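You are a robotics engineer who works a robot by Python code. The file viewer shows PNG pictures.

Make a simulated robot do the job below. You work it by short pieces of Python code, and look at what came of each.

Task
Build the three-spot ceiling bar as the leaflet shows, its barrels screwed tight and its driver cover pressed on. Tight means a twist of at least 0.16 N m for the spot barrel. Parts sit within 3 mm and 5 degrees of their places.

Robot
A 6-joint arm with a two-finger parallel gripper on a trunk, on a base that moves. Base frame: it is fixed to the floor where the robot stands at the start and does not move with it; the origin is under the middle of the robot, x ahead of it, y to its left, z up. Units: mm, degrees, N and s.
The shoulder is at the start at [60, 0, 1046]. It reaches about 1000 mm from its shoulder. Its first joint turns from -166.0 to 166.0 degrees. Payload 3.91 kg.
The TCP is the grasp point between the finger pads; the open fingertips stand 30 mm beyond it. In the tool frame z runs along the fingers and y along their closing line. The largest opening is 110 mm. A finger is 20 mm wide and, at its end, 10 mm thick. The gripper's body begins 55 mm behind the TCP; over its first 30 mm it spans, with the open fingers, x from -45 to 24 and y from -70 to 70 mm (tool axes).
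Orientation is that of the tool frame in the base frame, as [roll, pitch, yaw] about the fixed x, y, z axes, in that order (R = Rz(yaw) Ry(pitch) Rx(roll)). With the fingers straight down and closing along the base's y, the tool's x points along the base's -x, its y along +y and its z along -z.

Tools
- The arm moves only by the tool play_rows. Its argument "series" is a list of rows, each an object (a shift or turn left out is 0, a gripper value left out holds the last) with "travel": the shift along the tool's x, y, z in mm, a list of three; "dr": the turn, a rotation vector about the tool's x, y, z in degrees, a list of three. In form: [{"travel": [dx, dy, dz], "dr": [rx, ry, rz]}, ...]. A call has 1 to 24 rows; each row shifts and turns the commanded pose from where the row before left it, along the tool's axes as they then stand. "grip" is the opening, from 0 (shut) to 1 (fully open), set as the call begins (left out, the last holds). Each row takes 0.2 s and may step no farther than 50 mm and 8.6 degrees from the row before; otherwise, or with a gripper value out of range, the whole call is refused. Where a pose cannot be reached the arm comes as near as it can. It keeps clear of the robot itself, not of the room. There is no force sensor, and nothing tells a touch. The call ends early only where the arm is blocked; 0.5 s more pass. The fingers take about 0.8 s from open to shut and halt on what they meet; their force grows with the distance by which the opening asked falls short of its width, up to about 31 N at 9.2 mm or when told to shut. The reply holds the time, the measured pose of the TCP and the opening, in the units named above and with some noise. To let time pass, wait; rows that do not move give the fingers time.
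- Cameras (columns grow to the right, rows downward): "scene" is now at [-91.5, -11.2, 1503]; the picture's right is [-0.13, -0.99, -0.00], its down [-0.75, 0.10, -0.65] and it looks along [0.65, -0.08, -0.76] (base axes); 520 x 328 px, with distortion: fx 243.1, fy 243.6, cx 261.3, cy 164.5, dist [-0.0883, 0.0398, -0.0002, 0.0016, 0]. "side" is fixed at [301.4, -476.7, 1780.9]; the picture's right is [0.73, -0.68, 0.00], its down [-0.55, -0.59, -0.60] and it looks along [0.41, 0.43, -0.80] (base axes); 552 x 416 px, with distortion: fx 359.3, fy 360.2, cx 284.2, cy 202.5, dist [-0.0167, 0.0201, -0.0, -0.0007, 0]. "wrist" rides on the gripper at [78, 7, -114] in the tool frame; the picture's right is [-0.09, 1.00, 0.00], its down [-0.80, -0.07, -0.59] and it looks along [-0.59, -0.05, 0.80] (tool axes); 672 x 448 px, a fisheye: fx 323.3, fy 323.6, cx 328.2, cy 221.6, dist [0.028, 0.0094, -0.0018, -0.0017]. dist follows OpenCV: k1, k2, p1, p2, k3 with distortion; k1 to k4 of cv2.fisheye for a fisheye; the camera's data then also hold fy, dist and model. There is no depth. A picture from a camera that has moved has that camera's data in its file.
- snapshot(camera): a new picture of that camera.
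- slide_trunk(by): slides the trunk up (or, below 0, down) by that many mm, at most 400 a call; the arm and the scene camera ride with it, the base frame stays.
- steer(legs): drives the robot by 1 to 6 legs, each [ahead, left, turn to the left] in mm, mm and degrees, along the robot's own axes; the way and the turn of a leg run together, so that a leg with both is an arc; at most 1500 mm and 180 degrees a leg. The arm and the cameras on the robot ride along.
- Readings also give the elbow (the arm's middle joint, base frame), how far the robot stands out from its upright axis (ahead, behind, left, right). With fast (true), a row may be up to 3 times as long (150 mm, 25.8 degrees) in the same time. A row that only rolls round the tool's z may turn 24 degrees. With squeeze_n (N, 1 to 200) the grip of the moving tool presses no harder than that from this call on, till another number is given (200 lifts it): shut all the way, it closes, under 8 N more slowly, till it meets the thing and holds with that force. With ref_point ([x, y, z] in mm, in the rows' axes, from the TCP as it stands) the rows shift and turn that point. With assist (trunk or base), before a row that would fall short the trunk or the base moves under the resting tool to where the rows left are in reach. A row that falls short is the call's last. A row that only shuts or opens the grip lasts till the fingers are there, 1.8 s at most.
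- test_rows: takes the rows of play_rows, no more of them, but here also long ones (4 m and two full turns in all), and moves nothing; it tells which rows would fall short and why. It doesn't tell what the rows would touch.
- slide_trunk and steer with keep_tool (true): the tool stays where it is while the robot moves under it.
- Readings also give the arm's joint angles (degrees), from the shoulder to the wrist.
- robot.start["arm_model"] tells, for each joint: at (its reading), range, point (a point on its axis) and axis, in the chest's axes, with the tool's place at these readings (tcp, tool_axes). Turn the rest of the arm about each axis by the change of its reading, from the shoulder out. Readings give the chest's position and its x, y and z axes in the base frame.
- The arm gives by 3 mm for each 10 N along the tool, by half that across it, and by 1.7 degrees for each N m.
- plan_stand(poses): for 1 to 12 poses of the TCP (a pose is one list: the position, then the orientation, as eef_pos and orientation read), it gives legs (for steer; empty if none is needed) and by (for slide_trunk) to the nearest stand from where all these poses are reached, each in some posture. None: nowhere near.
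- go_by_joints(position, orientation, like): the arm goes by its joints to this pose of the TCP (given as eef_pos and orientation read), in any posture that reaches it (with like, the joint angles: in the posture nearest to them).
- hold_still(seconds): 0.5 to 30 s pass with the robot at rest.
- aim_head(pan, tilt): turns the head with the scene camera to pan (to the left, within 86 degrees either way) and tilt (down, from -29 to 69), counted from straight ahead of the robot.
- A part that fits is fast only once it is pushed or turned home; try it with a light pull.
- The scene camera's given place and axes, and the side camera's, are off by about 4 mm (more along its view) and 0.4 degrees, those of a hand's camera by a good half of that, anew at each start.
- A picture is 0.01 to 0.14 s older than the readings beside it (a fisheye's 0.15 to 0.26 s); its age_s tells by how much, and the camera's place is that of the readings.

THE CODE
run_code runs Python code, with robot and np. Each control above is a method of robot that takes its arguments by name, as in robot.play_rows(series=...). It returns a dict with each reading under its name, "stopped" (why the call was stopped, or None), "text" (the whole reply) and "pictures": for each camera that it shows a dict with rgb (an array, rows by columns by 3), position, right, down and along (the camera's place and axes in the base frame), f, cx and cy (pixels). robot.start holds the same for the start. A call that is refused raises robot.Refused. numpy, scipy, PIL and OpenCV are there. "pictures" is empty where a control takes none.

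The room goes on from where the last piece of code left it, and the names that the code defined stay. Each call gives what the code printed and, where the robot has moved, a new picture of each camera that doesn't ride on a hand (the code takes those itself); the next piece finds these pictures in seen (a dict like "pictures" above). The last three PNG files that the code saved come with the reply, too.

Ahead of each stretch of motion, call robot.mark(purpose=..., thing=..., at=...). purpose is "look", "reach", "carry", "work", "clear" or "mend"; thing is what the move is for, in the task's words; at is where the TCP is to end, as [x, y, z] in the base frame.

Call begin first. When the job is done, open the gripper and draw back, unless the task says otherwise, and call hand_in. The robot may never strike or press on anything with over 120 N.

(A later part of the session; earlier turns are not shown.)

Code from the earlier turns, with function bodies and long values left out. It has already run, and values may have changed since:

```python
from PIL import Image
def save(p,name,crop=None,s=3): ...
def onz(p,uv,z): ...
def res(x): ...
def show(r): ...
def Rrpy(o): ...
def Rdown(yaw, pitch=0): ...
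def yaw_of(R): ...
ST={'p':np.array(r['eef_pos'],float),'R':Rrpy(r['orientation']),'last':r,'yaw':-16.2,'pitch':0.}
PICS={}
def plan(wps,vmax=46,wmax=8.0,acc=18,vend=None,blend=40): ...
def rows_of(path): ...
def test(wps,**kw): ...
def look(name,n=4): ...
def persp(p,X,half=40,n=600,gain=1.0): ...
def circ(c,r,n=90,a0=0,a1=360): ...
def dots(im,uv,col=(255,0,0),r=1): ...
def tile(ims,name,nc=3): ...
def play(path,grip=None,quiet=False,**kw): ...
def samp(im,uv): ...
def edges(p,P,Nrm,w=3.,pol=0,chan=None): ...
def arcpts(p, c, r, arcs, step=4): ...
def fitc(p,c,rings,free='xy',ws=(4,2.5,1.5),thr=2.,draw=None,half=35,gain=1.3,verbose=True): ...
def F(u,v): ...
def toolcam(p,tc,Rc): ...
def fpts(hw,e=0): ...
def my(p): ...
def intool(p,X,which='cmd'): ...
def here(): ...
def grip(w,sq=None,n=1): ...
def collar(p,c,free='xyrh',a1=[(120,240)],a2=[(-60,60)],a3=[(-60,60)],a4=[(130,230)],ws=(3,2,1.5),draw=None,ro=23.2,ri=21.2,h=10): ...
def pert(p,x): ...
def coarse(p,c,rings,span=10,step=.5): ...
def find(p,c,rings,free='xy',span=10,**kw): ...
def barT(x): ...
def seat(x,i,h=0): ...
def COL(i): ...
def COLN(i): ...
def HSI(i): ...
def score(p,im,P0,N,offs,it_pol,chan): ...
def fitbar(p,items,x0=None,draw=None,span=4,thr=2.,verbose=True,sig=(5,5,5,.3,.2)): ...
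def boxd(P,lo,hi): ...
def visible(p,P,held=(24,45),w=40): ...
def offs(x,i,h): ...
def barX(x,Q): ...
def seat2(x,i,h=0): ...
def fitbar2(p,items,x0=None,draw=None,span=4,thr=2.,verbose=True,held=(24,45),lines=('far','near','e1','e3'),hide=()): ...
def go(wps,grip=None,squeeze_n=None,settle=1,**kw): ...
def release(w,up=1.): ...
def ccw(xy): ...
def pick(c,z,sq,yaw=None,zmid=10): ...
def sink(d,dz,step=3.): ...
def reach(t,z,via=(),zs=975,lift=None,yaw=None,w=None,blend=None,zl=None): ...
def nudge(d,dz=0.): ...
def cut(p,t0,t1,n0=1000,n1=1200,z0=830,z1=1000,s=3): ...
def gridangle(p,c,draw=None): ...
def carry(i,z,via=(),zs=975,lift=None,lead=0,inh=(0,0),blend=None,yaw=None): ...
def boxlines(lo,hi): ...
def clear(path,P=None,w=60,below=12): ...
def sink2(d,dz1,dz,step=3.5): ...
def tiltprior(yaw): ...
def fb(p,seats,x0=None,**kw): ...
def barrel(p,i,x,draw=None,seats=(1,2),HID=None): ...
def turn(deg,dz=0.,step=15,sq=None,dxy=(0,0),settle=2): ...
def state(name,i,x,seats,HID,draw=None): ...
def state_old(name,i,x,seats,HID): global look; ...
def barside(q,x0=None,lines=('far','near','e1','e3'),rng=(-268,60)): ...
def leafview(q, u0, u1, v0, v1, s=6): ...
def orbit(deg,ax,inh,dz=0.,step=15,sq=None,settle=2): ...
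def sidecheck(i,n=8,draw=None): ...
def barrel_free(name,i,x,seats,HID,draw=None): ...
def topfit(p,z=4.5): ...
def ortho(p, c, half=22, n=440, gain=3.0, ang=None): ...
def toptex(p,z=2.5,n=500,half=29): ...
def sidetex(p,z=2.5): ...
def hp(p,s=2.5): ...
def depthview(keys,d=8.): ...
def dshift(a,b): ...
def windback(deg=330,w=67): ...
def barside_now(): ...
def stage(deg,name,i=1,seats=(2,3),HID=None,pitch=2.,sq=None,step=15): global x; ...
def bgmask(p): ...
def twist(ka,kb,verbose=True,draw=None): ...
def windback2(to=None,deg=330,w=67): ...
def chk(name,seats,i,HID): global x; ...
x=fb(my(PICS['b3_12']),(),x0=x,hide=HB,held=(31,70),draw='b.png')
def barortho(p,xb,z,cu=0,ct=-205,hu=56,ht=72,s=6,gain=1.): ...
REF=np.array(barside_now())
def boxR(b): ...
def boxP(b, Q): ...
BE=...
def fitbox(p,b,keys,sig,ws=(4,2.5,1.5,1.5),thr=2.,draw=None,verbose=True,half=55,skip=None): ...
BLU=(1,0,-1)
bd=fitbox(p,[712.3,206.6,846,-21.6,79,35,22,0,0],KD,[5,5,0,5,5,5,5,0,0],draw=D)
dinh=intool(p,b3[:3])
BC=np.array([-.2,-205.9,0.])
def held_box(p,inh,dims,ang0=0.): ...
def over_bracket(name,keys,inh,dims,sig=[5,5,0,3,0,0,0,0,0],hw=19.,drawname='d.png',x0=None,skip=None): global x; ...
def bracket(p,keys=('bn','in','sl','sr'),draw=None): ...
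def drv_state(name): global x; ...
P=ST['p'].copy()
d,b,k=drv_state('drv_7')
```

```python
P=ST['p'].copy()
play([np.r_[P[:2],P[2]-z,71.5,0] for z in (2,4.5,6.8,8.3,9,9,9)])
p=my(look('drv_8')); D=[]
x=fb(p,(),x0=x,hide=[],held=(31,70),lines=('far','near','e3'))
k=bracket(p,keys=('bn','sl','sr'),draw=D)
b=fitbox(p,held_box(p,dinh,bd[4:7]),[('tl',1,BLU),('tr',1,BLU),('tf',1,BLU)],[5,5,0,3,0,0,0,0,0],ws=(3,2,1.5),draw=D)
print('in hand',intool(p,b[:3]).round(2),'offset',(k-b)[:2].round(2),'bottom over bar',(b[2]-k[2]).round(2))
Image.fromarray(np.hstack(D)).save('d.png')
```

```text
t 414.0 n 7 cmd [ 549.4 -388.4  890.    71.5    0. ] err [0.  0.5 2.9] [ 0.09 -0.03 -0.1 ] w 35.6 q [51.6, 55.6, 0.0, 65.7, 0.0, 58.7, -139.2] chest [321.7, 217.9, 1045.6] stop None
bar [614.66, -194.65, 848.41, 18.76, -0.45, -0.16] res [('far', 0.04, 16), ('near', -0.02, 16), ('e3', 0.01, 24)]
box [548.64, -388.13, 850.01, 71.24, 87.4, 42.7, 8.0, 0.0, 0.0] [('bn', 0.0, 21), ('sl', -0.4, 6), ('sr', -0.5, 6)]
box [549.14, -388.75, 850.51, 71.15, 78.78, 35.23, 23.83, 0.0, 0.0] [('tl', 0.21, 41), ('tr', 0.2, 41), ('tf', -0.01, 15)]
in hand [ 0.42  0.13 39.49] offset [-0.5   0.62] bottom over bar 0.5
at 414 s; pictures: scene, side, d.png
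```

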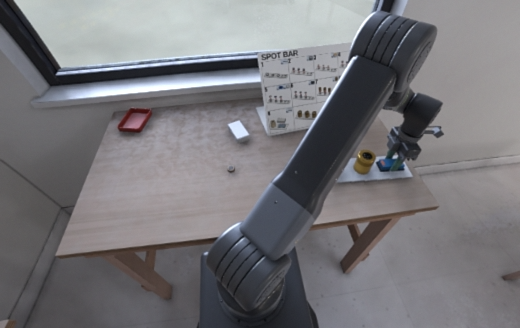

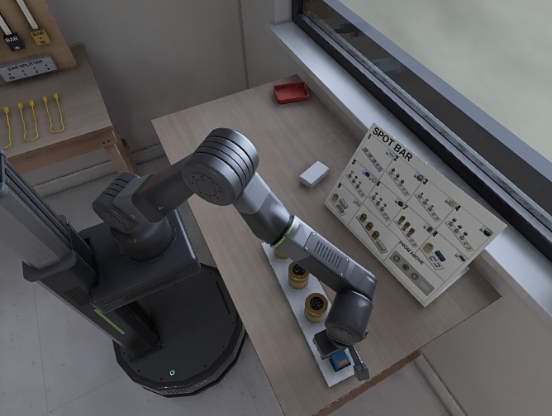

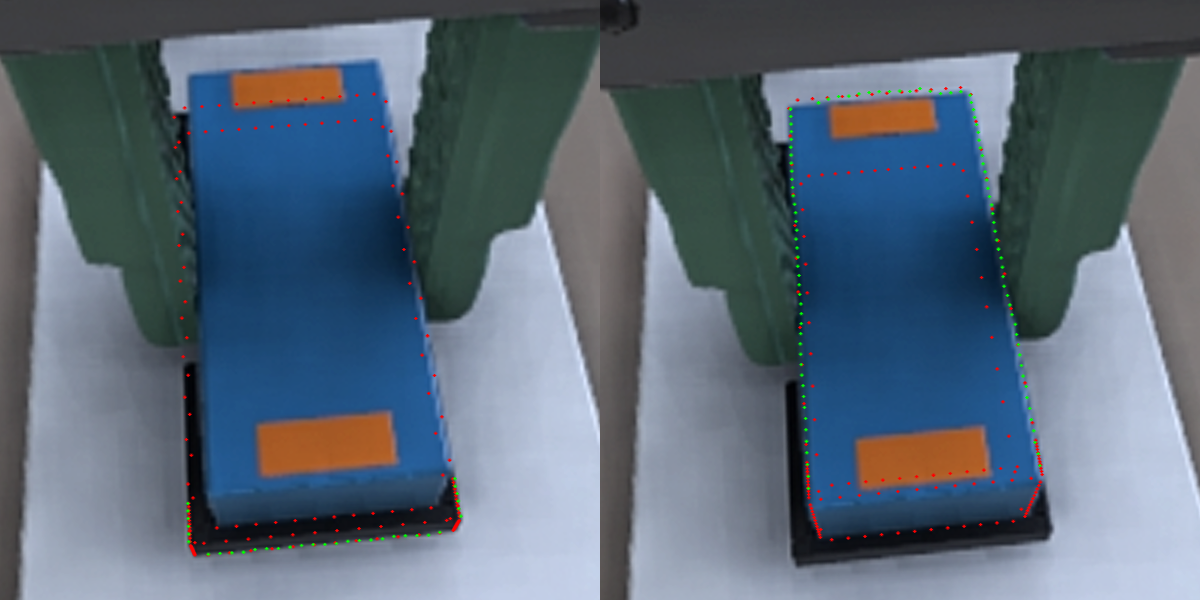

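```python
P=ST['p'].copy(); tC=np.array([918.5,37.])
wp=[(P[0],P[1],985,69,0),(800,10,985,12,0),(tC[0],tC[1],975,3,0),(tC[0],tC[1],924,3,0)]
bl=[25,130,40]
pa=plan(wp,blend=bl,vmax=49,wmax=8.3); print(len(pa),clear(pa),clear([np.r_[tC,884,3,0]]))
print([q[:4].round(0).tolist() for q in pa])
```

```text
17 (np.float64(48.9), 'body', array([918.,  37., 924.])) (np.float64(21.1), 'fing', array([ 793., -108.,  886.]))
[[549.0, -388.0, 907.0, 71.0], [549.0, -388.0, 941.0, 70.0], [556.0, -378.0, 983.0, 68.0], [581.0, -338.0, 985.0, 62.0], [606.0, -299.0, 985.0, 56.0], [631.0, -259.0, 985.0, 51.0], [656.0, -220.0, 985.0, 45.0], [680.0, -180.0, 985.0, 39.0], [705.0, -141.0, 985.0, 34.0], [730.0, -101.0, 985.0, 28.0], [756.0, -62.0, 985.0, 22.0], [786.0, -26.0, 984.0, 17.0], [820.0, 5.0, 983.0, 12.0], [862.0, 24.0, 980.0, 7.0], [907.0, 34.0, 971.0, 4.0], [918.0, 37.0, 941.0, 3.0], [918.0, 37.0, 924.0, 3.0]]
at 414 s; pictures: none, as the robot has not moved
```

```python
robot.mark(purpose='clear',thing='driver',at=[P[0],P[1],985])
play([here()],grip=72)
robot.mark(purpose='reach',thing='driver cover',at=[918.5,38,886])
go(wp,blend=bl,settle=2)
p=my(look('cov_1')); save(p['rgb'][::-1,::-1],'w.png',s=2)
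```

```text
t 415.0 n 1 cmd [ 549.4 -388.4  890.    71.5    0. ] err [-0.8  2.3  3.5] [ 0.22  0.03 -0.1 ] w 72.1 q [51.6, 55.7, 0.0, 65.7, 0.0, 58.7, -139.2] chest [321.7, 217.7, 1045.5] stop None
t 419.5 n 19 cmd [918.5  37.  924.    3.    0. ] err [-0.3  2.6  2.9] [-0.09 -0.21  0.1 ] w 72.1 q [-6.1, 47.7, 0.0, 75.6, -0.2, 56.4, -13.0] chest [322.2, 218.3, 1046.2] stop None
at 420 s; pictures: scene, side, w.png
```

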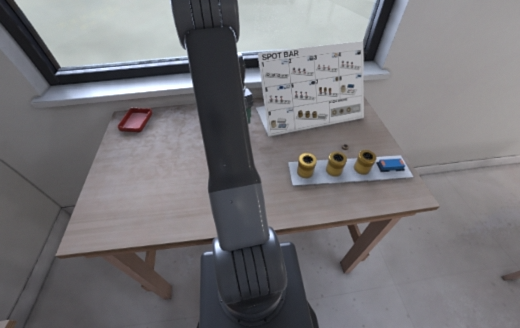

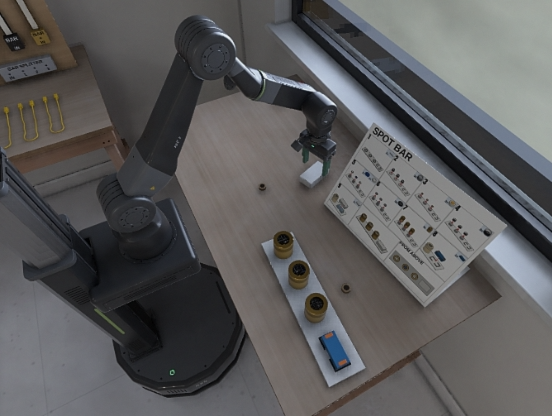

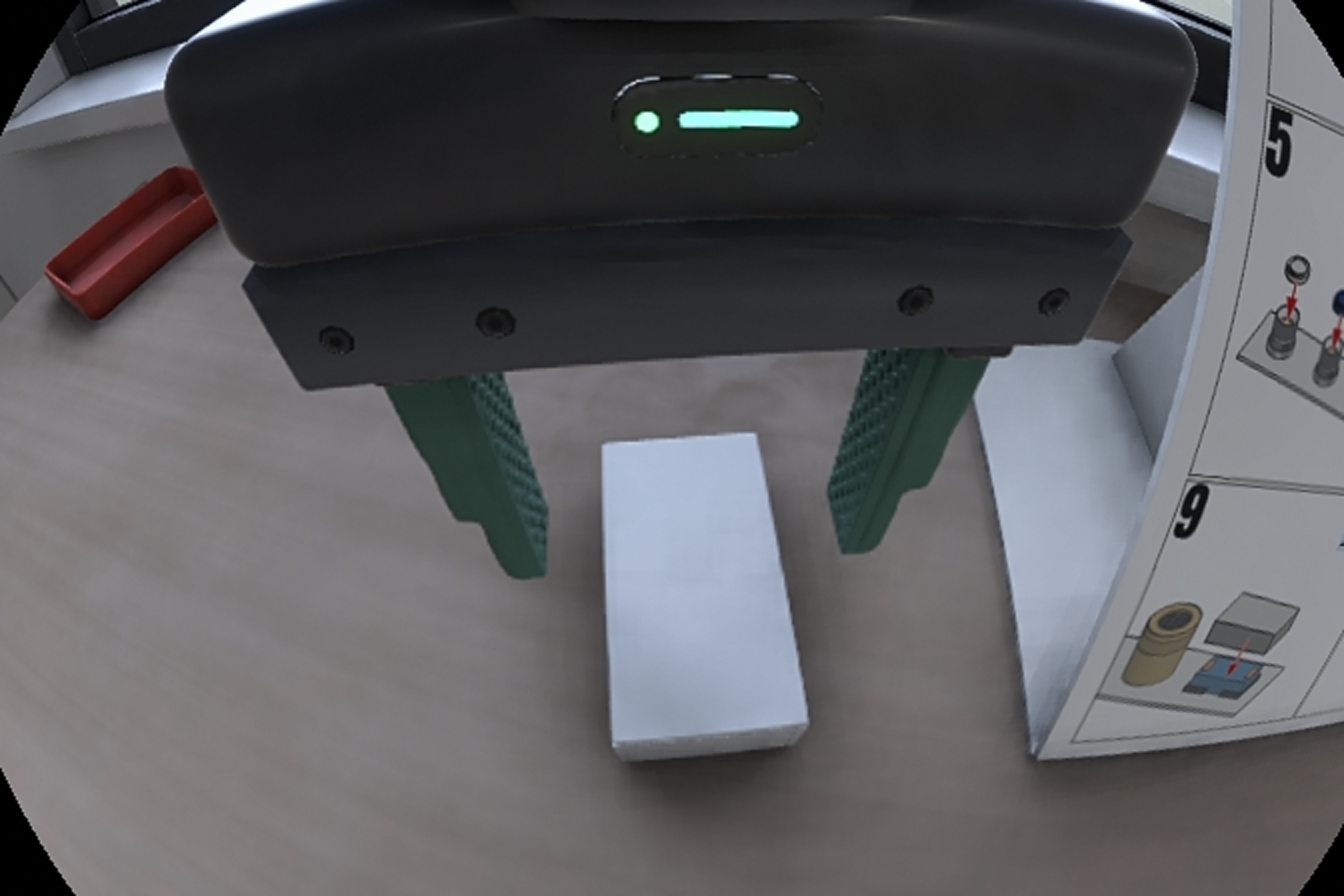

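```python
cs=np.array([onz(p,F(*px),874)[0] for px in ((602,443),(755,433),(808,722),(613,742))]); print(cs.round(1))
KC=[('tl',-1,None),('tr',-1,None),('tf',-1,None),('bn',-1,None),('tn',-1,None)]
D=[]
e_=cs[0]+cs[1]-cs[2]-cs[3]
bc=fitbox(p,[*cs.mean(0)[:2],845,np.degrees(np.arctan2(e_[1],e_[0])),91,48,29,0,0],KC,[5,5,0,5,5,5,5,0,0],draw=D,half=65)
yw=round(bc[3],1); t=bc[:2]+[.9,.6]
print(clear([np.r_[t,883,yw,0]],w=72))
go([(t[0],t[1],897,yw,0),(t[0],t[1],883,yw,0)],vend=5,blend=8,settle=2)
p=my(look('cov_2'))
b2=fitbox(p,np.r_[t,bc[2:]],KC,[5,5,3,5,0,0,0,0,0],draw=D,ws=(6,4,2.5,1.5),half=65); print(intool(p,b2[:3]).round(2),b2[3]-ST['yaw'])
Image.fromarray(np.hstack(D)).save('d.png')
```

```text
[[962.5  63.5 874. ]
 [965.1  14.7 874. ]
 [873.3   9.2 874. ]
 [870.2  57.9 874. ]]
box [917.05, 36.44, 845.0, 3.55, 91.31, 48.72, 30.93, 0.0, 0.0] [('tl', -0.0, 48), ('tr', 0.0, 48), ('tf', -0.01, 24), ('bn', 0.0, 24), ('tn', 0.0, 24)]
(np.float64(44.6), 'body', array([918.,  37., 883.]))
t 420.8 n 6 cmd [917.9  37.  883.    3.6   0. ] err [-0.   1.5  3.2] [-0.19 -0.11 -0.1 ] w 72.1 q [-6.0, 51.4, 0.0, 76.7, -0.2, 51.7, -13.5] chest [322.2, 218.3, 1046.2] stop None
box [918.13, 37.39, 843.07, 3.54, 91.31, 48.72, 30.93, 0.0, 0.0] [('tl', 0.1, 46), ('tr', -0.0, 47), ('bn', 0.09, 24), ('tn', -0.12, 23)]
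[-0.21  0.33 39.93] -0.06020344095303409
at 421 s; pictures: scene, side, d.png
```

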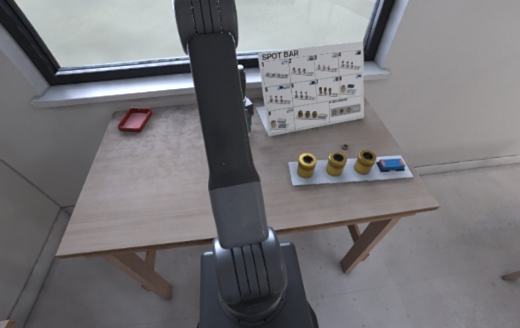

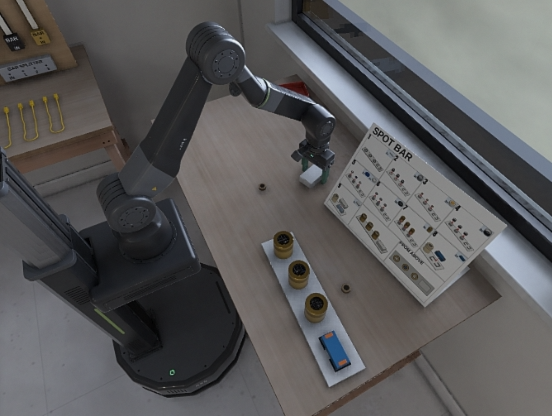

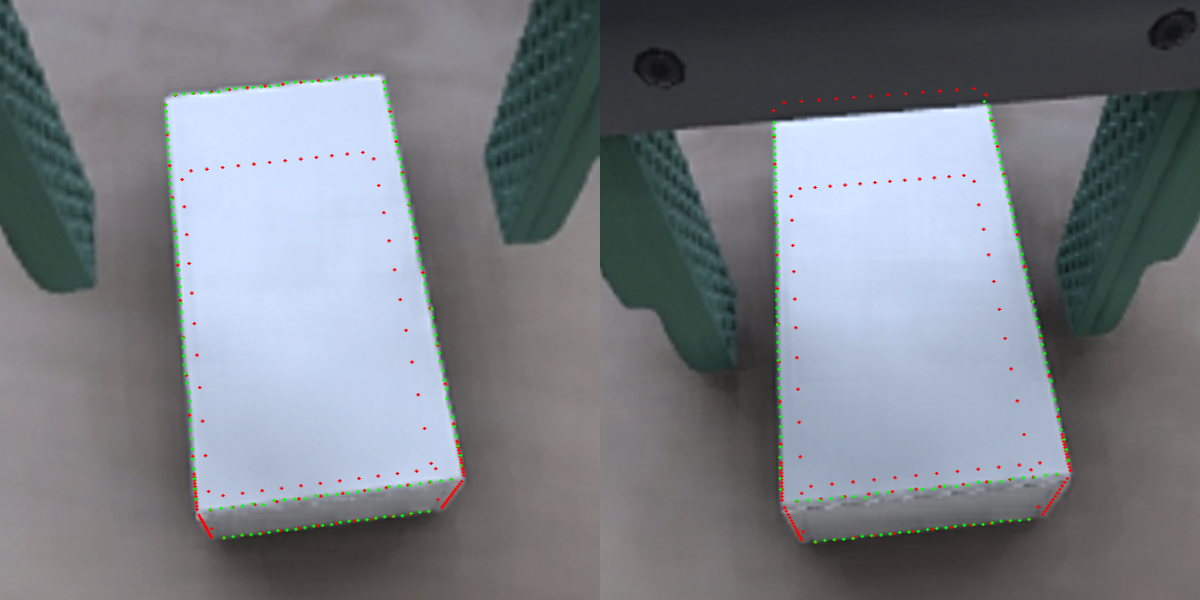

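```python
grip(0,22)
p=my(look('cov_3',n=8)); D=[]; print(ST['last']['gripper_width'])
assert 45<ST['last']['gripper_width']<51
sk=lambda k,Q: (Q[:,0]>.55) if k in('tl','tr') else np.zeros(len(Q),bool)
KC3=[('tl',-1,None),('tr',-1,None),('bn',-1,None),('vnl',-1,None),('vnr',-1,None)]
b3=fitbox(p,np.r_[b2[:4],92.4,48.8,29,0,0],KC3,[5,5,3,5,0,0,3,0,0],draw=D,half=65,skip=sk); cinh=intool(p,b3[:3]); print('in hand',cinh.round(2),b3[3]-ST['yaw'])
im,f=persp(p,boxP(b3,np.array([[-1,0,.5]]))[0],32,900,1.)
for k in ('tl','tr','tn','bn','vnl','vnr'): dots(im,f(boxP(b3,np.linspace(BE[k][0],BE[k][1],12))))
Image.fromarray(im).save('e.png')
yb=71.3; t=np.array([548.9,-389.0])-(Rdown(yb)@np.r_[cinh[:2],0])[:2]
P=ST['p'].copy()
wp=[(P[0],P[1],978,3.6,0),(800,10,988,12,0),(t[0],t[1],990,69,0),(t[0],t[1],921,yb,0)]; bl=[45,130,28]
pa=plan(wp,blend=bl,vmax=49,wmax=8.3,vend=10); print(len(pa),clear(pa)); print([q[:4].round(0).tolist() for q in pa])
```

```text
t 423.0 n 1 cmd [917.9  37.  883.    3.6   0. ] err [0.2 1.4 3.3] [ 0.29  0.12 -0.2 ] w 49.3 q [-5.8, 51.5, 0.0, 76.4, 0.4, 52.2, -14.1] chest [322.3, 218.3, 1046.2] stop None
49.3
box [917.0, 37.22, 848.94, 3.44, 92.4, 48.8, 25.57, 0.0, 0.0] [('tl', 0.0, 38), ('tr', 0.0, 38), ('bn', 0.0, 24), ('vnl', -0.1, 11), ('vnr', 0.0, 11)]
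in hand [ 0.94  0.24 34.06] -0.15877181451998856
18 (np.float64(45.1), 'body', array([918.,  37., 889.]))
[[918.0, 37.0, 900.0, 4.0], [918.0, 37.0, 935.0, 4.0], [897.0, 32.0, 975.0, 5.0], [852.0, 22.0, 984.0, 8.0], [811.0, -2.0, 986.0, 13.0], [777.0, -36.0, 988.0, 18.0], [748.0, -74.0, 988.0, 24.0], [722.0, -113.0, 989.0, 30.0], [697.0, -154.0, 989.0, 35.0], [672.0, -194.0, 989.0, 41.0], [646.0, -234.0, 989.0, 47.0], [621.0, -275.0, 989.0, 53.0], [595.0, -315.0, 990.0, 59.0], [570.0, -355.0, 990.0, 64.0], [551.0, -385.0, 979.0, 69.0], [549.0, -388.0, 950.0, 70.0], [549.0, -388.0, 931.0, 71.0], [549.0, -388.0, 921.0, 71.0]]
at 423 s; pictures: scene, side, e.png
```

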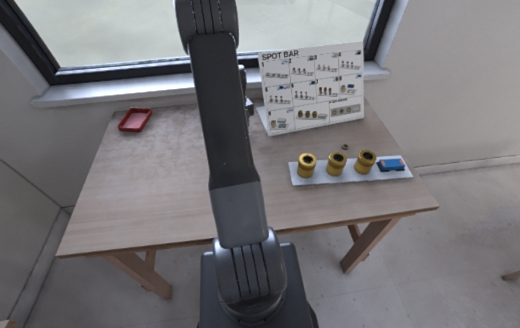

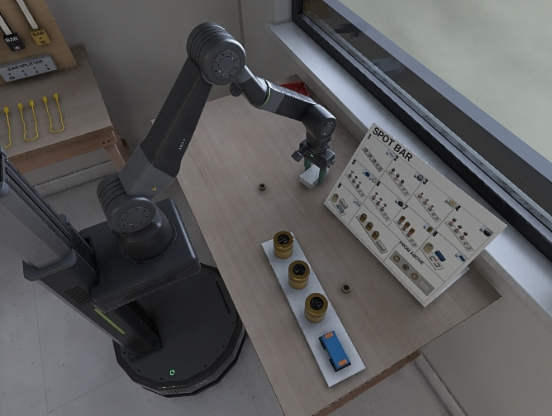

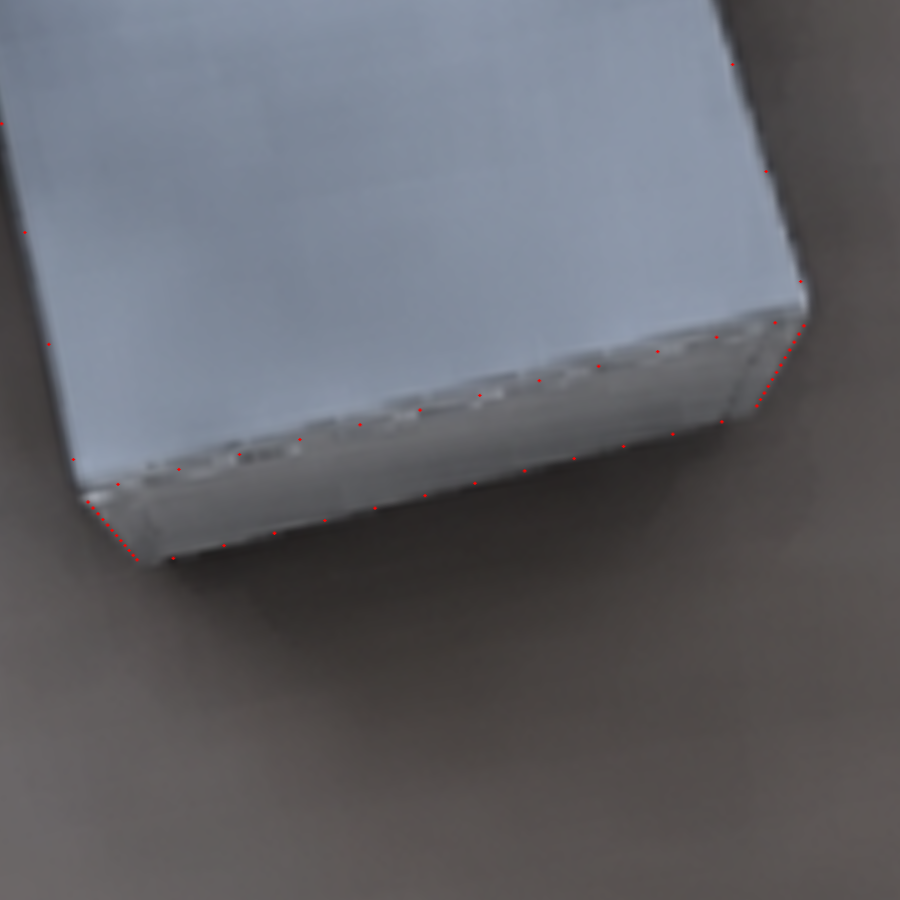

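```python
t=np.array([548.9,-389.5])
wp=[(P[0],P[1],978,3.6,0),(800,10,988,12,0),(t[0],t[1],992,69,0),(t[0],t[1],921,yb,0)]; bl=[45,130,22]
robot.mark(purpose='carry',thing='driver cover',at=[548.9,-389.5,890])
go(wp,blend=bl,vend=10,settle=2)
p=my(look('cov_4',n=8)); save(p['rgb'][::-1,::-1],'w.png',s=2)
CD=np.array([92.6,49.4,29.]); cinh=np.array([-.15,.24,39.]); CC=np.array([-.33,-204.9,0])
def cov_state(name,keys=(('tl',-1,None),('tr',-1,None),('bn',0,None)),free=True):
    global x
    p=my(PICS[name])
    x=fb(p,(),x0=x,hide=[],held=(50,70),draw='b.png',lines=('far','near','e3'))
    b=held_box(p,cinh,CD,-.16)
    if free: b=fitbox(p,b,keys,[5,5,0,3,0,0,0,0,0],ws=(2,1.5),skip=sk)
    c=barX(x,CC); d=c[:2]-b[:2]; T=lambda d:(p['cmd'][1].T@np.r_[d,0])[:2].round(2)
    b_=held_box(p,cinh,CD,-.16); d_=c[:2]-b_[:2]
    print('in hand',intool(p,b[:3]).round(2),'offset',d.round(2),'in tool',T(d),'| as gripped',d_.round(2),T(d_),'rad,tan',np.round([d_@[.276,-.961],d_@[.961,.276]],2),'bottom over bar',(b[2]-c[2]).round(2),'turn',(90-x[3]-b[3]).round(2))
    im,f=persp(p,barX(x,CC+[0,-40,10]),42,800,1.2)
    for k in ('tl','tr','tn','bn','vnl','vnr'): dots(im,f(boxP(b_,np.linspace(BE[k][0],BE[k][1],12))),(0,255,0))
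    dots(im,f(barX(x,np.linspace([-21.9,-248.08,0],[21.2,-248.08,0],12))))
    Image.fromarray(im).save('d.png'); return d_,b
x0=x.copy(); x[:4]=[614.8,-193.8,850.6,18.7]
d,b=cov_state('cov_4')
```

```text
t 427.7 n 20 cmd [ 548.9 -389.5  921.    71.3    0. ] err [-0.2  0.9  5.6] [0.16 0.16 0.  ] w 49.3 q [51.6, 53.2, 0.0, 64.4, -0.2, 62.5, -139.1] chest [321.5, 217.1, 1046.0] stop None
bar [615.0, -192.94, 848.26, 18.79, -0.49, -0.15] res [('far', -0.0, 10), ('near', 0.0, 12), ('e3', 0.0, 24)]
box [549.07, -389.28, 882.0, 71.09, 92.6, 49.4, 29.0, 0.0, 0.0] [('tl', 0.2, 37), ('tr', 0.12, 38), ('bn', 0.02, 23)]
in hand [-0.26 -0.09 39.  ] offset [-0.39  2.48] in tool [-2.22  1.17] | as gripped [-0.04  2.48] [-2.33  0.84] rad,tan [-2.39  0.64] bottom over bar 31.97 turn 0.12
at 428 s; pictures: scene, side, w.png, b.png, d.png
```

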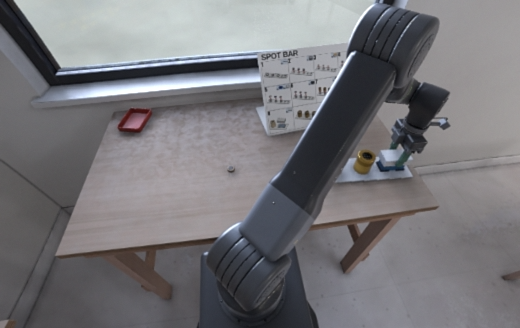

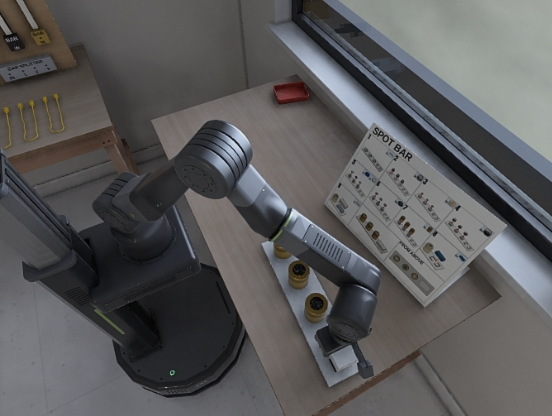

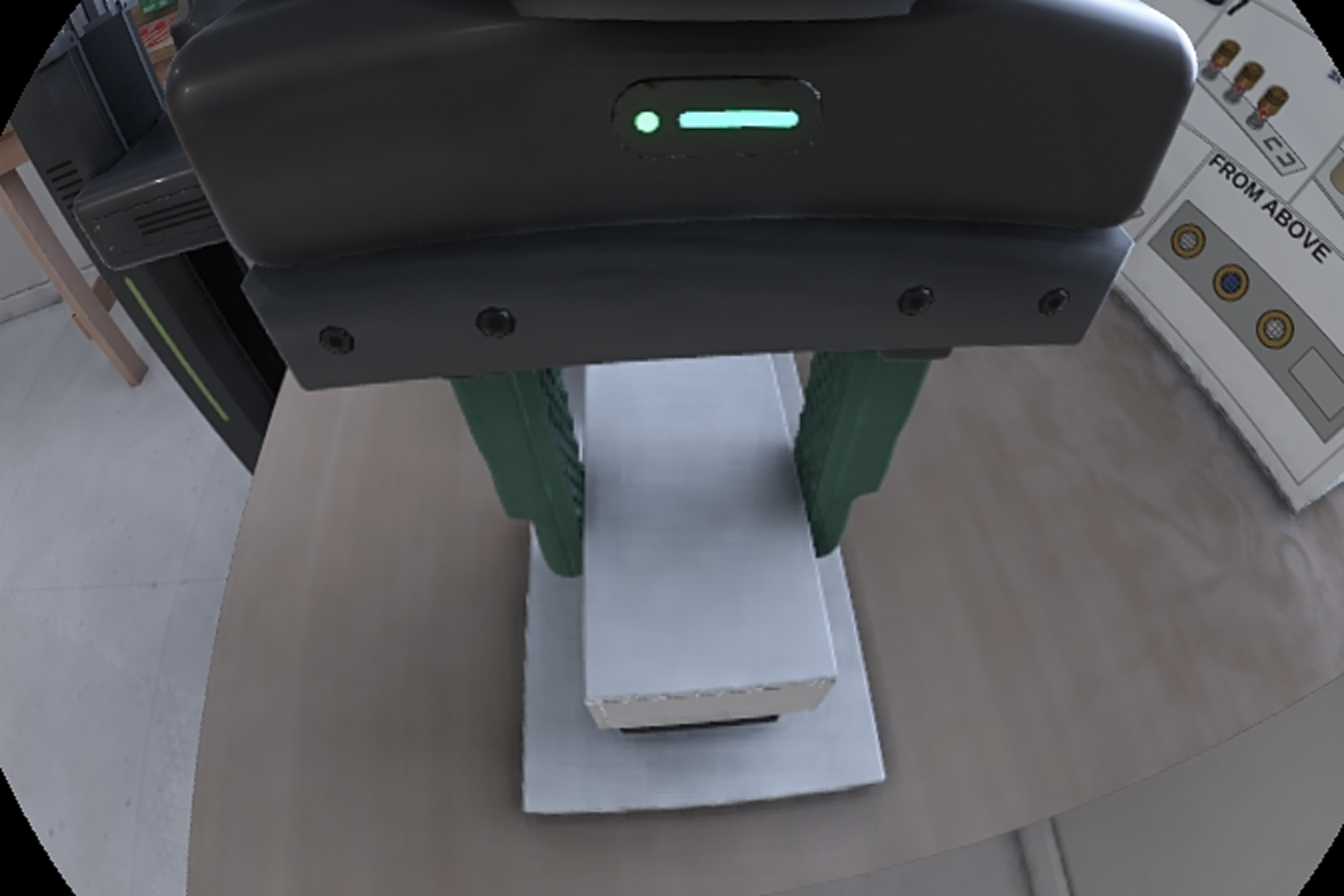

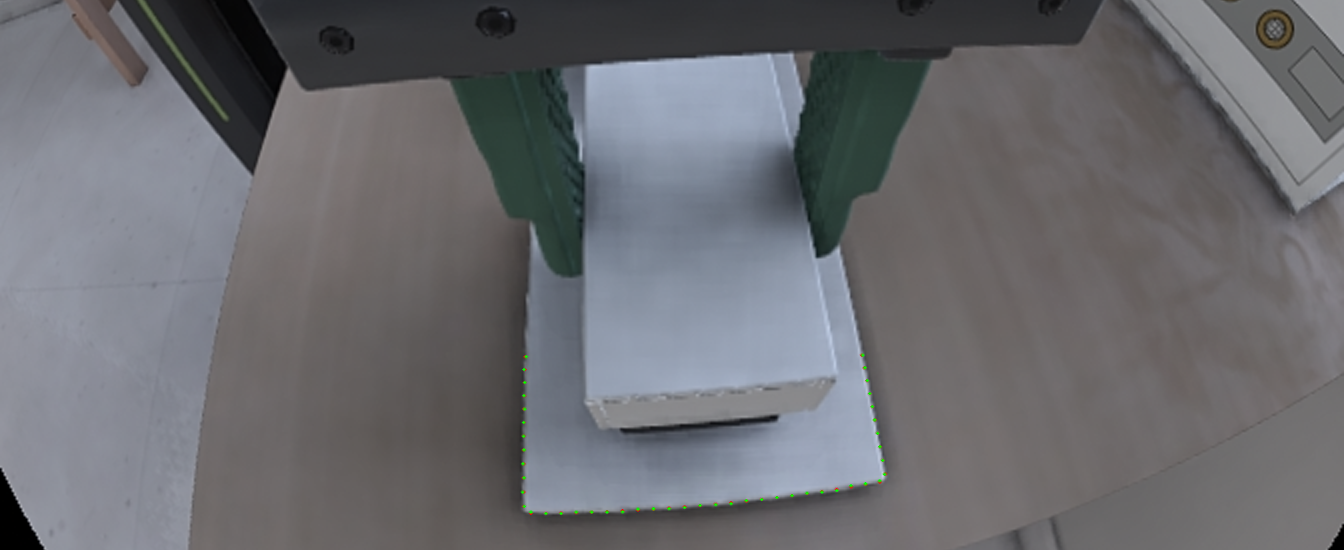

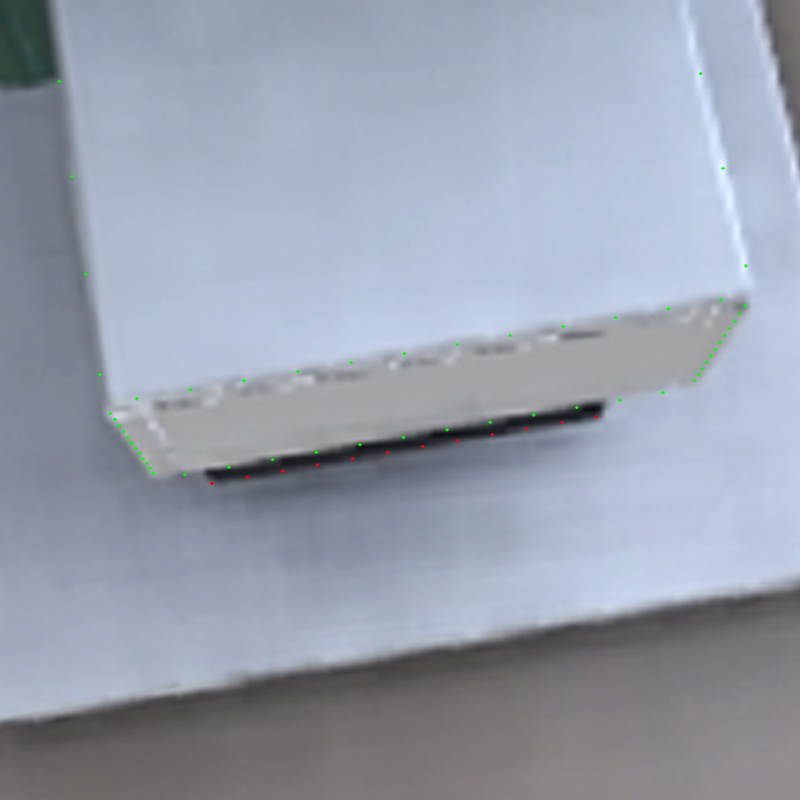

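```python
P=ST['p'].copy(); d=.2*np.array([.961,.276])-.1*np.array([.276,-.961])
play([np.r_[P[:2]+d*f,P[2]-z,71.3,0] for f,z in ((.5,2.5),(1,6.5),(1,11.5),(1,16),(1,19),(1,20),(1,20),(1,20))])
look('cov_5',n=8); d,b=cov_state('cov_5')
```

```text
t 429.4 n 8 cmd [ 549.1 -389.3  901.    71.3    0. ] err [0.3 3.6 2.3] [0.19 0.25 0.  ] w 49.3 q [51.5, 54.9, 0.0, 65.2, -0.2, 60.0, -139.1] chest [321.5, 217.0, 1046.0] stop None
bar [615.08, -194.86, 849.37, 18.9, -0.51, -0.15] res [('far', -0.01, 11), ('near', 0.01, 13), ('e3', -0.01, 24)]
box [549.23, -389.08, 862.0, 71.0, 92.6, 49.4, 29.0, 0.0, 0.0] [('tl', 0.19, 38), ('tr', 0.05, 38), ('bn', -0.01, 24)]
in hand [-0.31 -0.07 39.  ] offset [-0.84  0.48] in tool [-0.19  0.95] | as gripped [-0.5   0.54] [-0.35  0.64] rad,tan [-0.65 -0.33] bottom over bar 10.82 turn 0.1
at 429 s; pictures: scene, side, b.png, d.png
```

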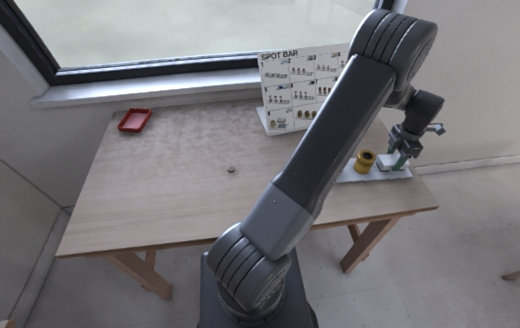

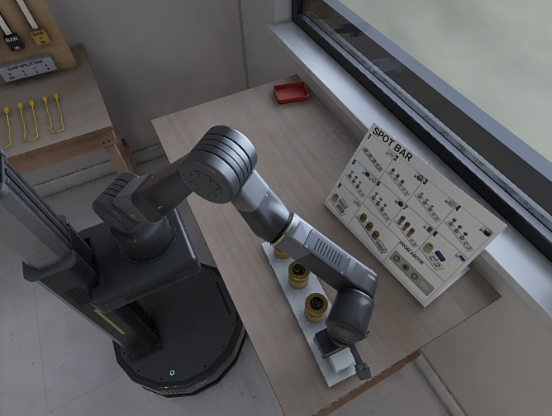

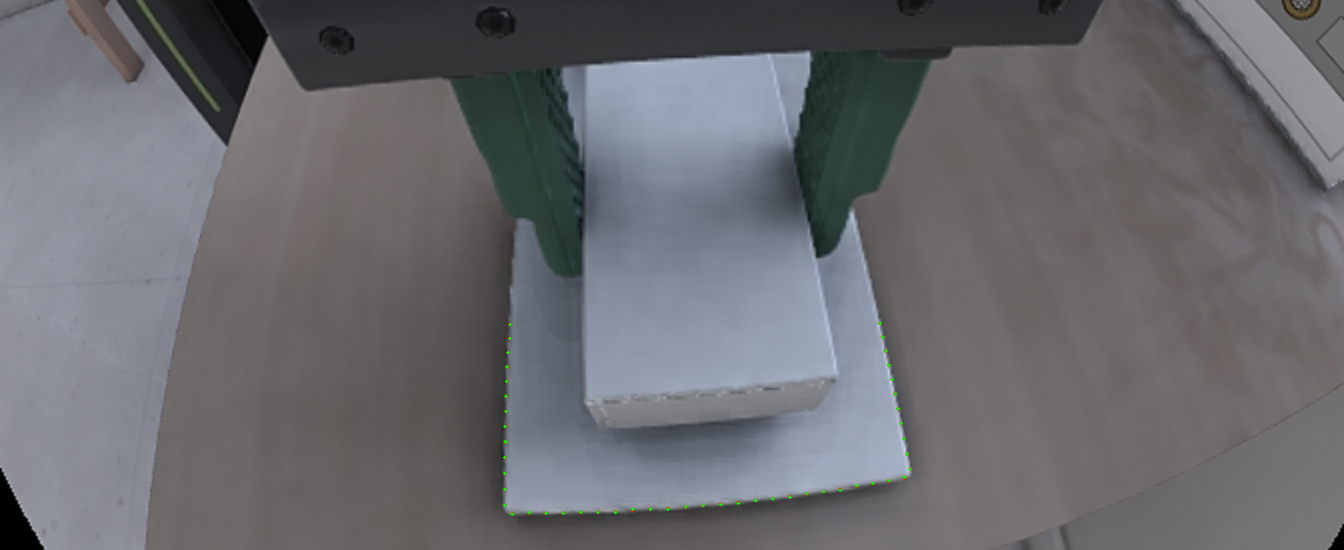

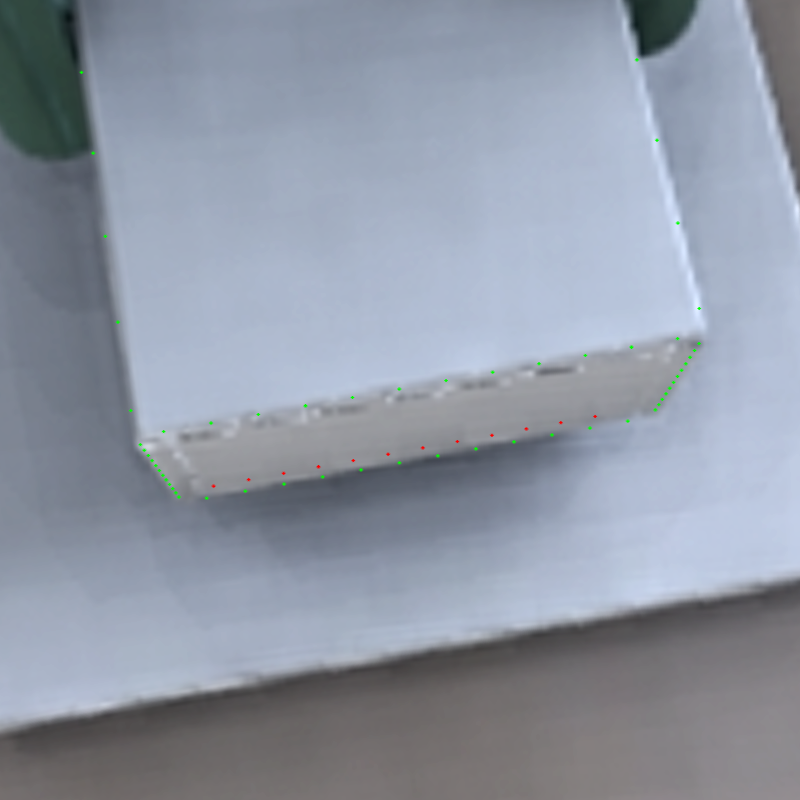

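```python
P=ST['p'].copy(); d=-.18*np.array([.961,.276])-.4*np.array([.276,-.961])
play([np.r_[P[:2]+d*f,P[2]-z,71.35,0] for f,z in ((.6,.8),(1,1.6),(1,1.6),(1,1.6))])
look('cov_6',n=8); d,b=cov_state('cov_6')
```

```text
t 430.3 n 4 cmd [ 548.8 -389.   899.4   71.4    0. ] err [-0.8  0.4  3.3] [ 0.19  0.25 -0.05] w 49.3 q [51.5, 55.0, 0.0, 65.4, -0.2, 59.8, -139.1] chest [321.5, 217.0, 1046.0] stop None
bar [614.71, -195.05, 849.33, 18.86, -0.48, -0.15] res [('far', 0.02, 11), ('near', -0.01, 13), ('e3', 0.04, 24)]
box [548.95, -388.74, 860.4, 71.05, 92.6, 49.4, 29.0, 0.0, 0.0] [('tl', 0.14, 38), ('tr', 0.01, 38), ('bn', 0.04, 24)]
in hand [-0.31 -0.07 39.  ] offset [-0.8  -0.09] in tool [0.34 0.73] | as gripped [-0.45 -0.03] [0.18 0.42] rad,tan [-0.09 -0.44] bottom over bar 9.35 turn 0.08
at 430 s; pictures: scene, side, b.png, d.png
```

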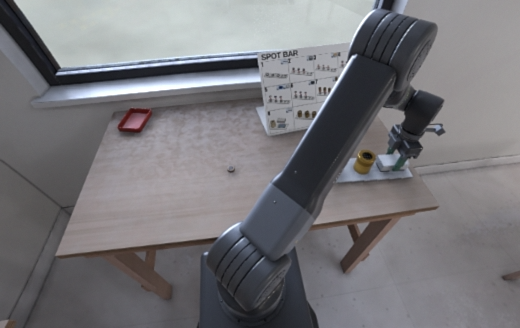

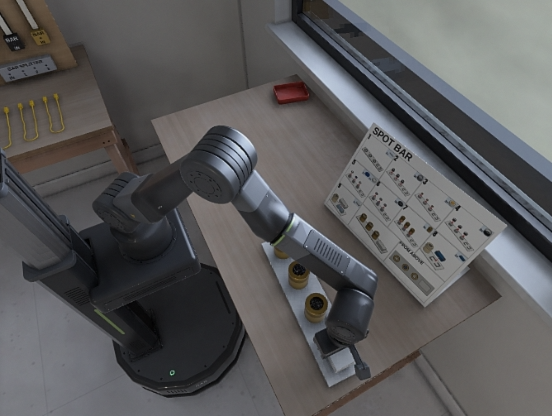

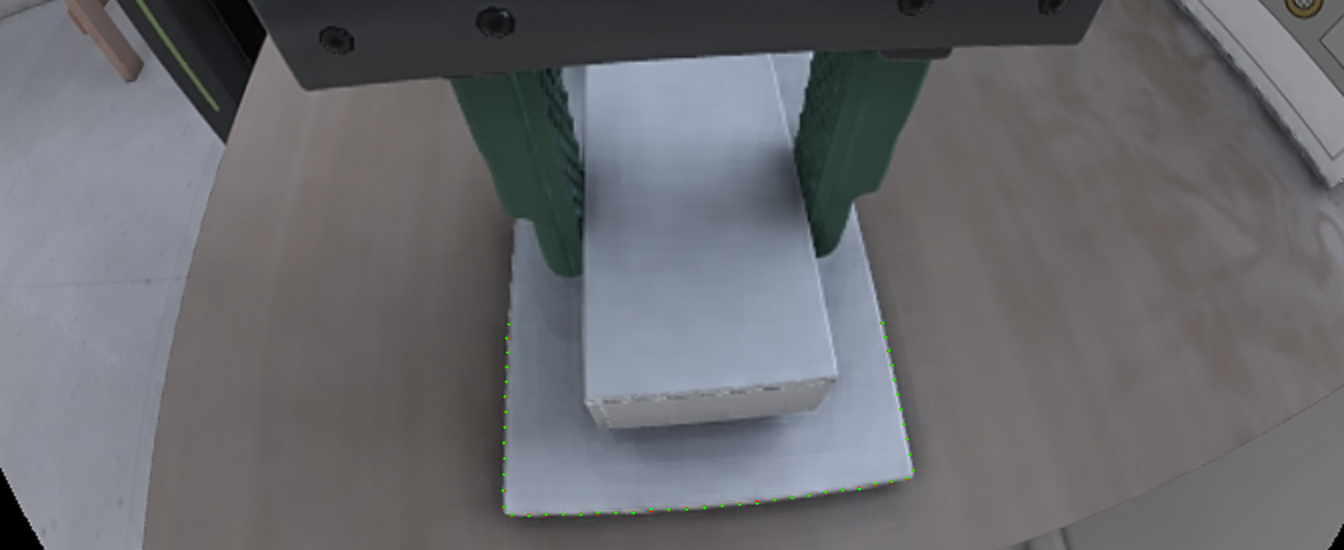

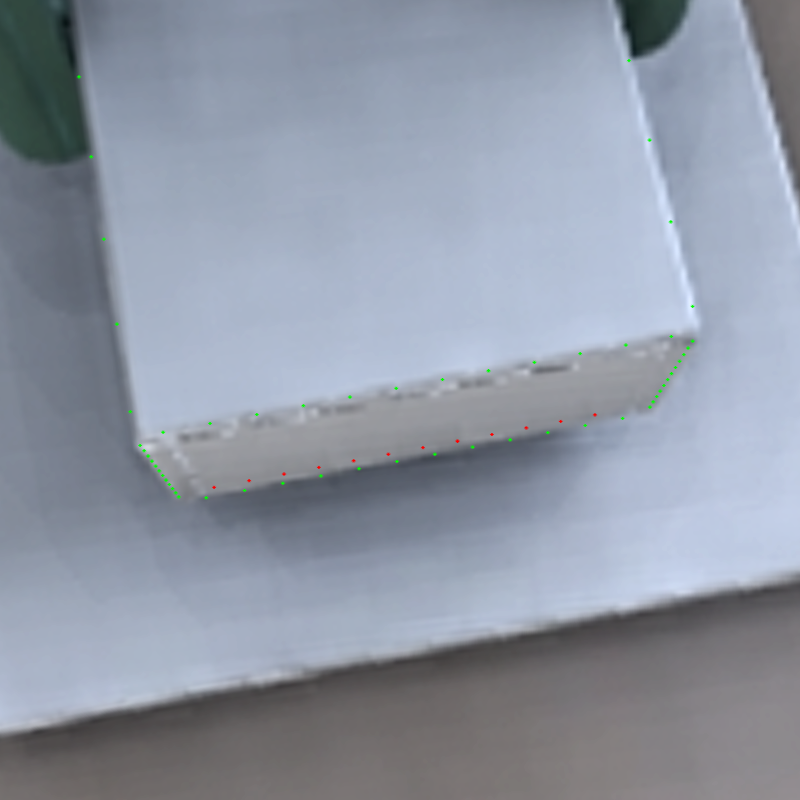

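```python
P=ST['p'].copy(); d=-.2*np.array([.961,.276])
play([np.r_[P[:2]+d*f,P[2]-z,71.35,0] for f,z in ((1,.6),(1,2),(1,4.3),(1,6.8),(1,8.7),(1,9.5),(1,9.5),(1,9.5))])
look('cov_7',n=8); d,b=cov_state('cov_7')
```

```text
t 432.0 n 8 cmd [ 548.6 -389.1  889.9   71.4    0. ] err [0.2 1.5 3.6] [ 0.06  0.19 -0.05] w 49.3 q [51.6, 55.7, 0.0, 65.7, -0.2, 58.7, -139.1] chest [321.4, 217.0, 1046.1] stop None
bar [614.99, -194.96, 848.46, 18.88, -0.51, -0.15] res [('far', 0.01, 11), ('near', 0.02, 12), ('e3', -0.04, 24)]
box [548.74, -388.76, 850.9, 71.08, 92.6, 49.4, 29.0, 0.0, 0.0] [('tl', -0.01, 38), ('tr', 0.01, 38), ('bn', -0.09, 23)]
in hand [-0.34 -0.04 39.  ] offset [-0.38  0.04] in tool [0.08 0.37] | as gripped [-0.05  0.13] [-0.11  0.09] rad,tan [-0.14 -0.01] bottom over bar 0.62 turn 0.04
at 432 s; pictures: scene, side, b.png, d.png
```

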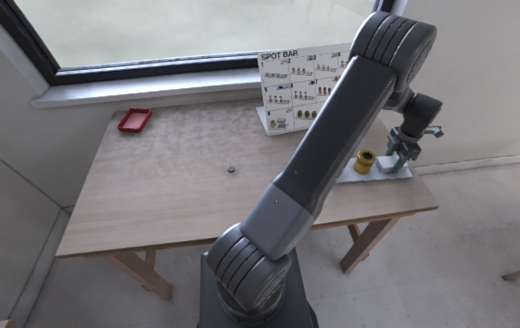

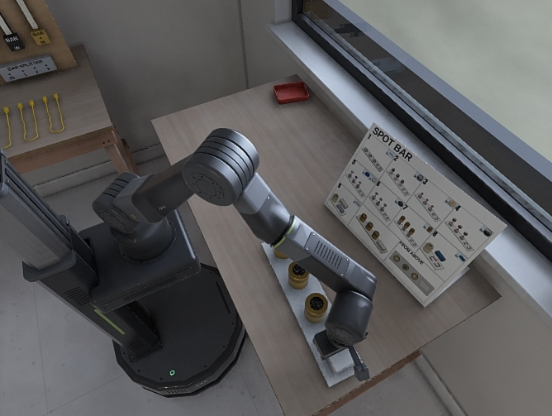

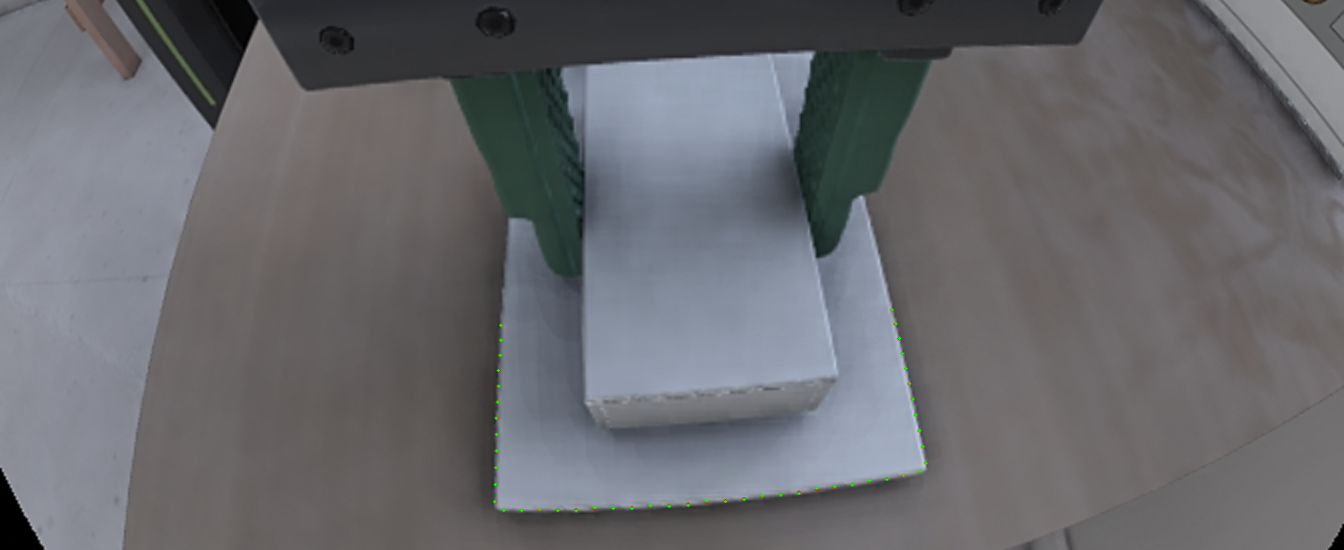

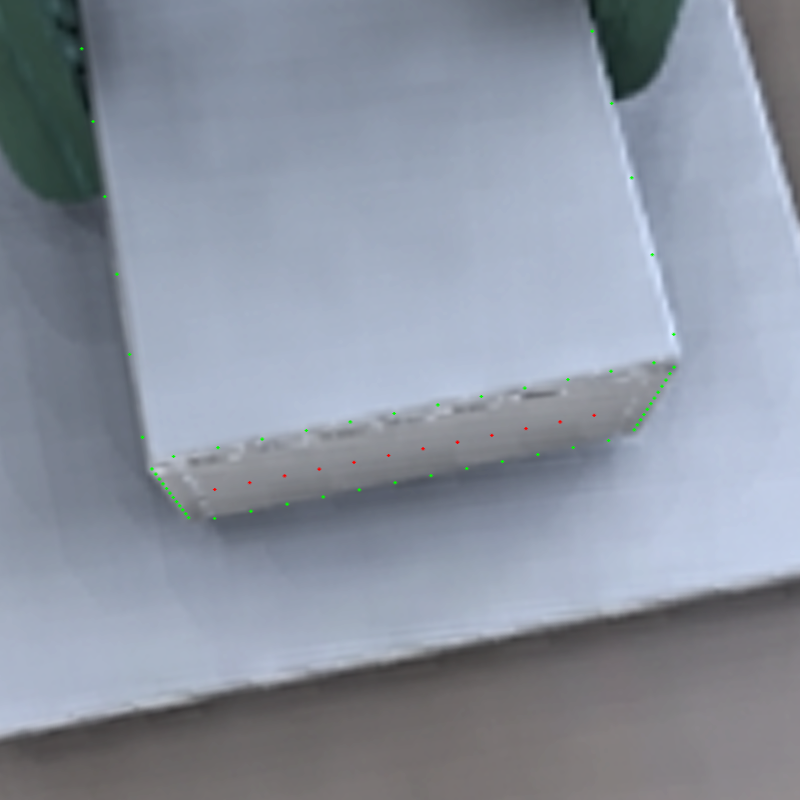

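```python
robot.mark(purpose='work',thing='driver cover',at=[548.6,-389.1,888])
P=ST['p'].copy(); ZC=P[2]
play([np.r_[P[:2],P[2]-z,71.35,0] for z in (2.5,5.5,8.5,10.5,11,11,11,11)])
look('cov_8',n=8); d,b=cov_state('cov_8'); print(np.array(barside_now())-REF)
```

```text
t 433.7 n 8 cmd [ 548.6 -389.1  878.9   71.4    0. ] err [-1.   1.5 13.3] [-0.09  0.03 -0.05] w 49.3 q [51.6, 56.0, 0.0, 65.4, -0.2, 58.5, -139.2] chest [320.2, 218.5, 1045.5] stop None
bar [611.73, -194.23, 847.29, 18.89, -0.48, -0.15] res [('far', -0.07, 10), ('e3', -0.06, 23)]
box [548.74, -388.72, 839.9, 71.1, 92.6, 49.4, 29.0, 0.0, 0.0] [('tl', 0.0, 38), ('tr', -0.0, 38), ('bn', -0.03, 24)]
in hand [-0.38 -0.03 39.  ] offset [-3.66  0.74] in tool [0.47 3.7 ] | as gripped [-3.33  0.87] [0.24 3.43] rad,tan [-1.75 -2.96] bottom over bar -9.1 turn 0.02
[ 0.01 -0.19  0.  ]
at 434 s; pictures: scene, side, b.png, d.png
```

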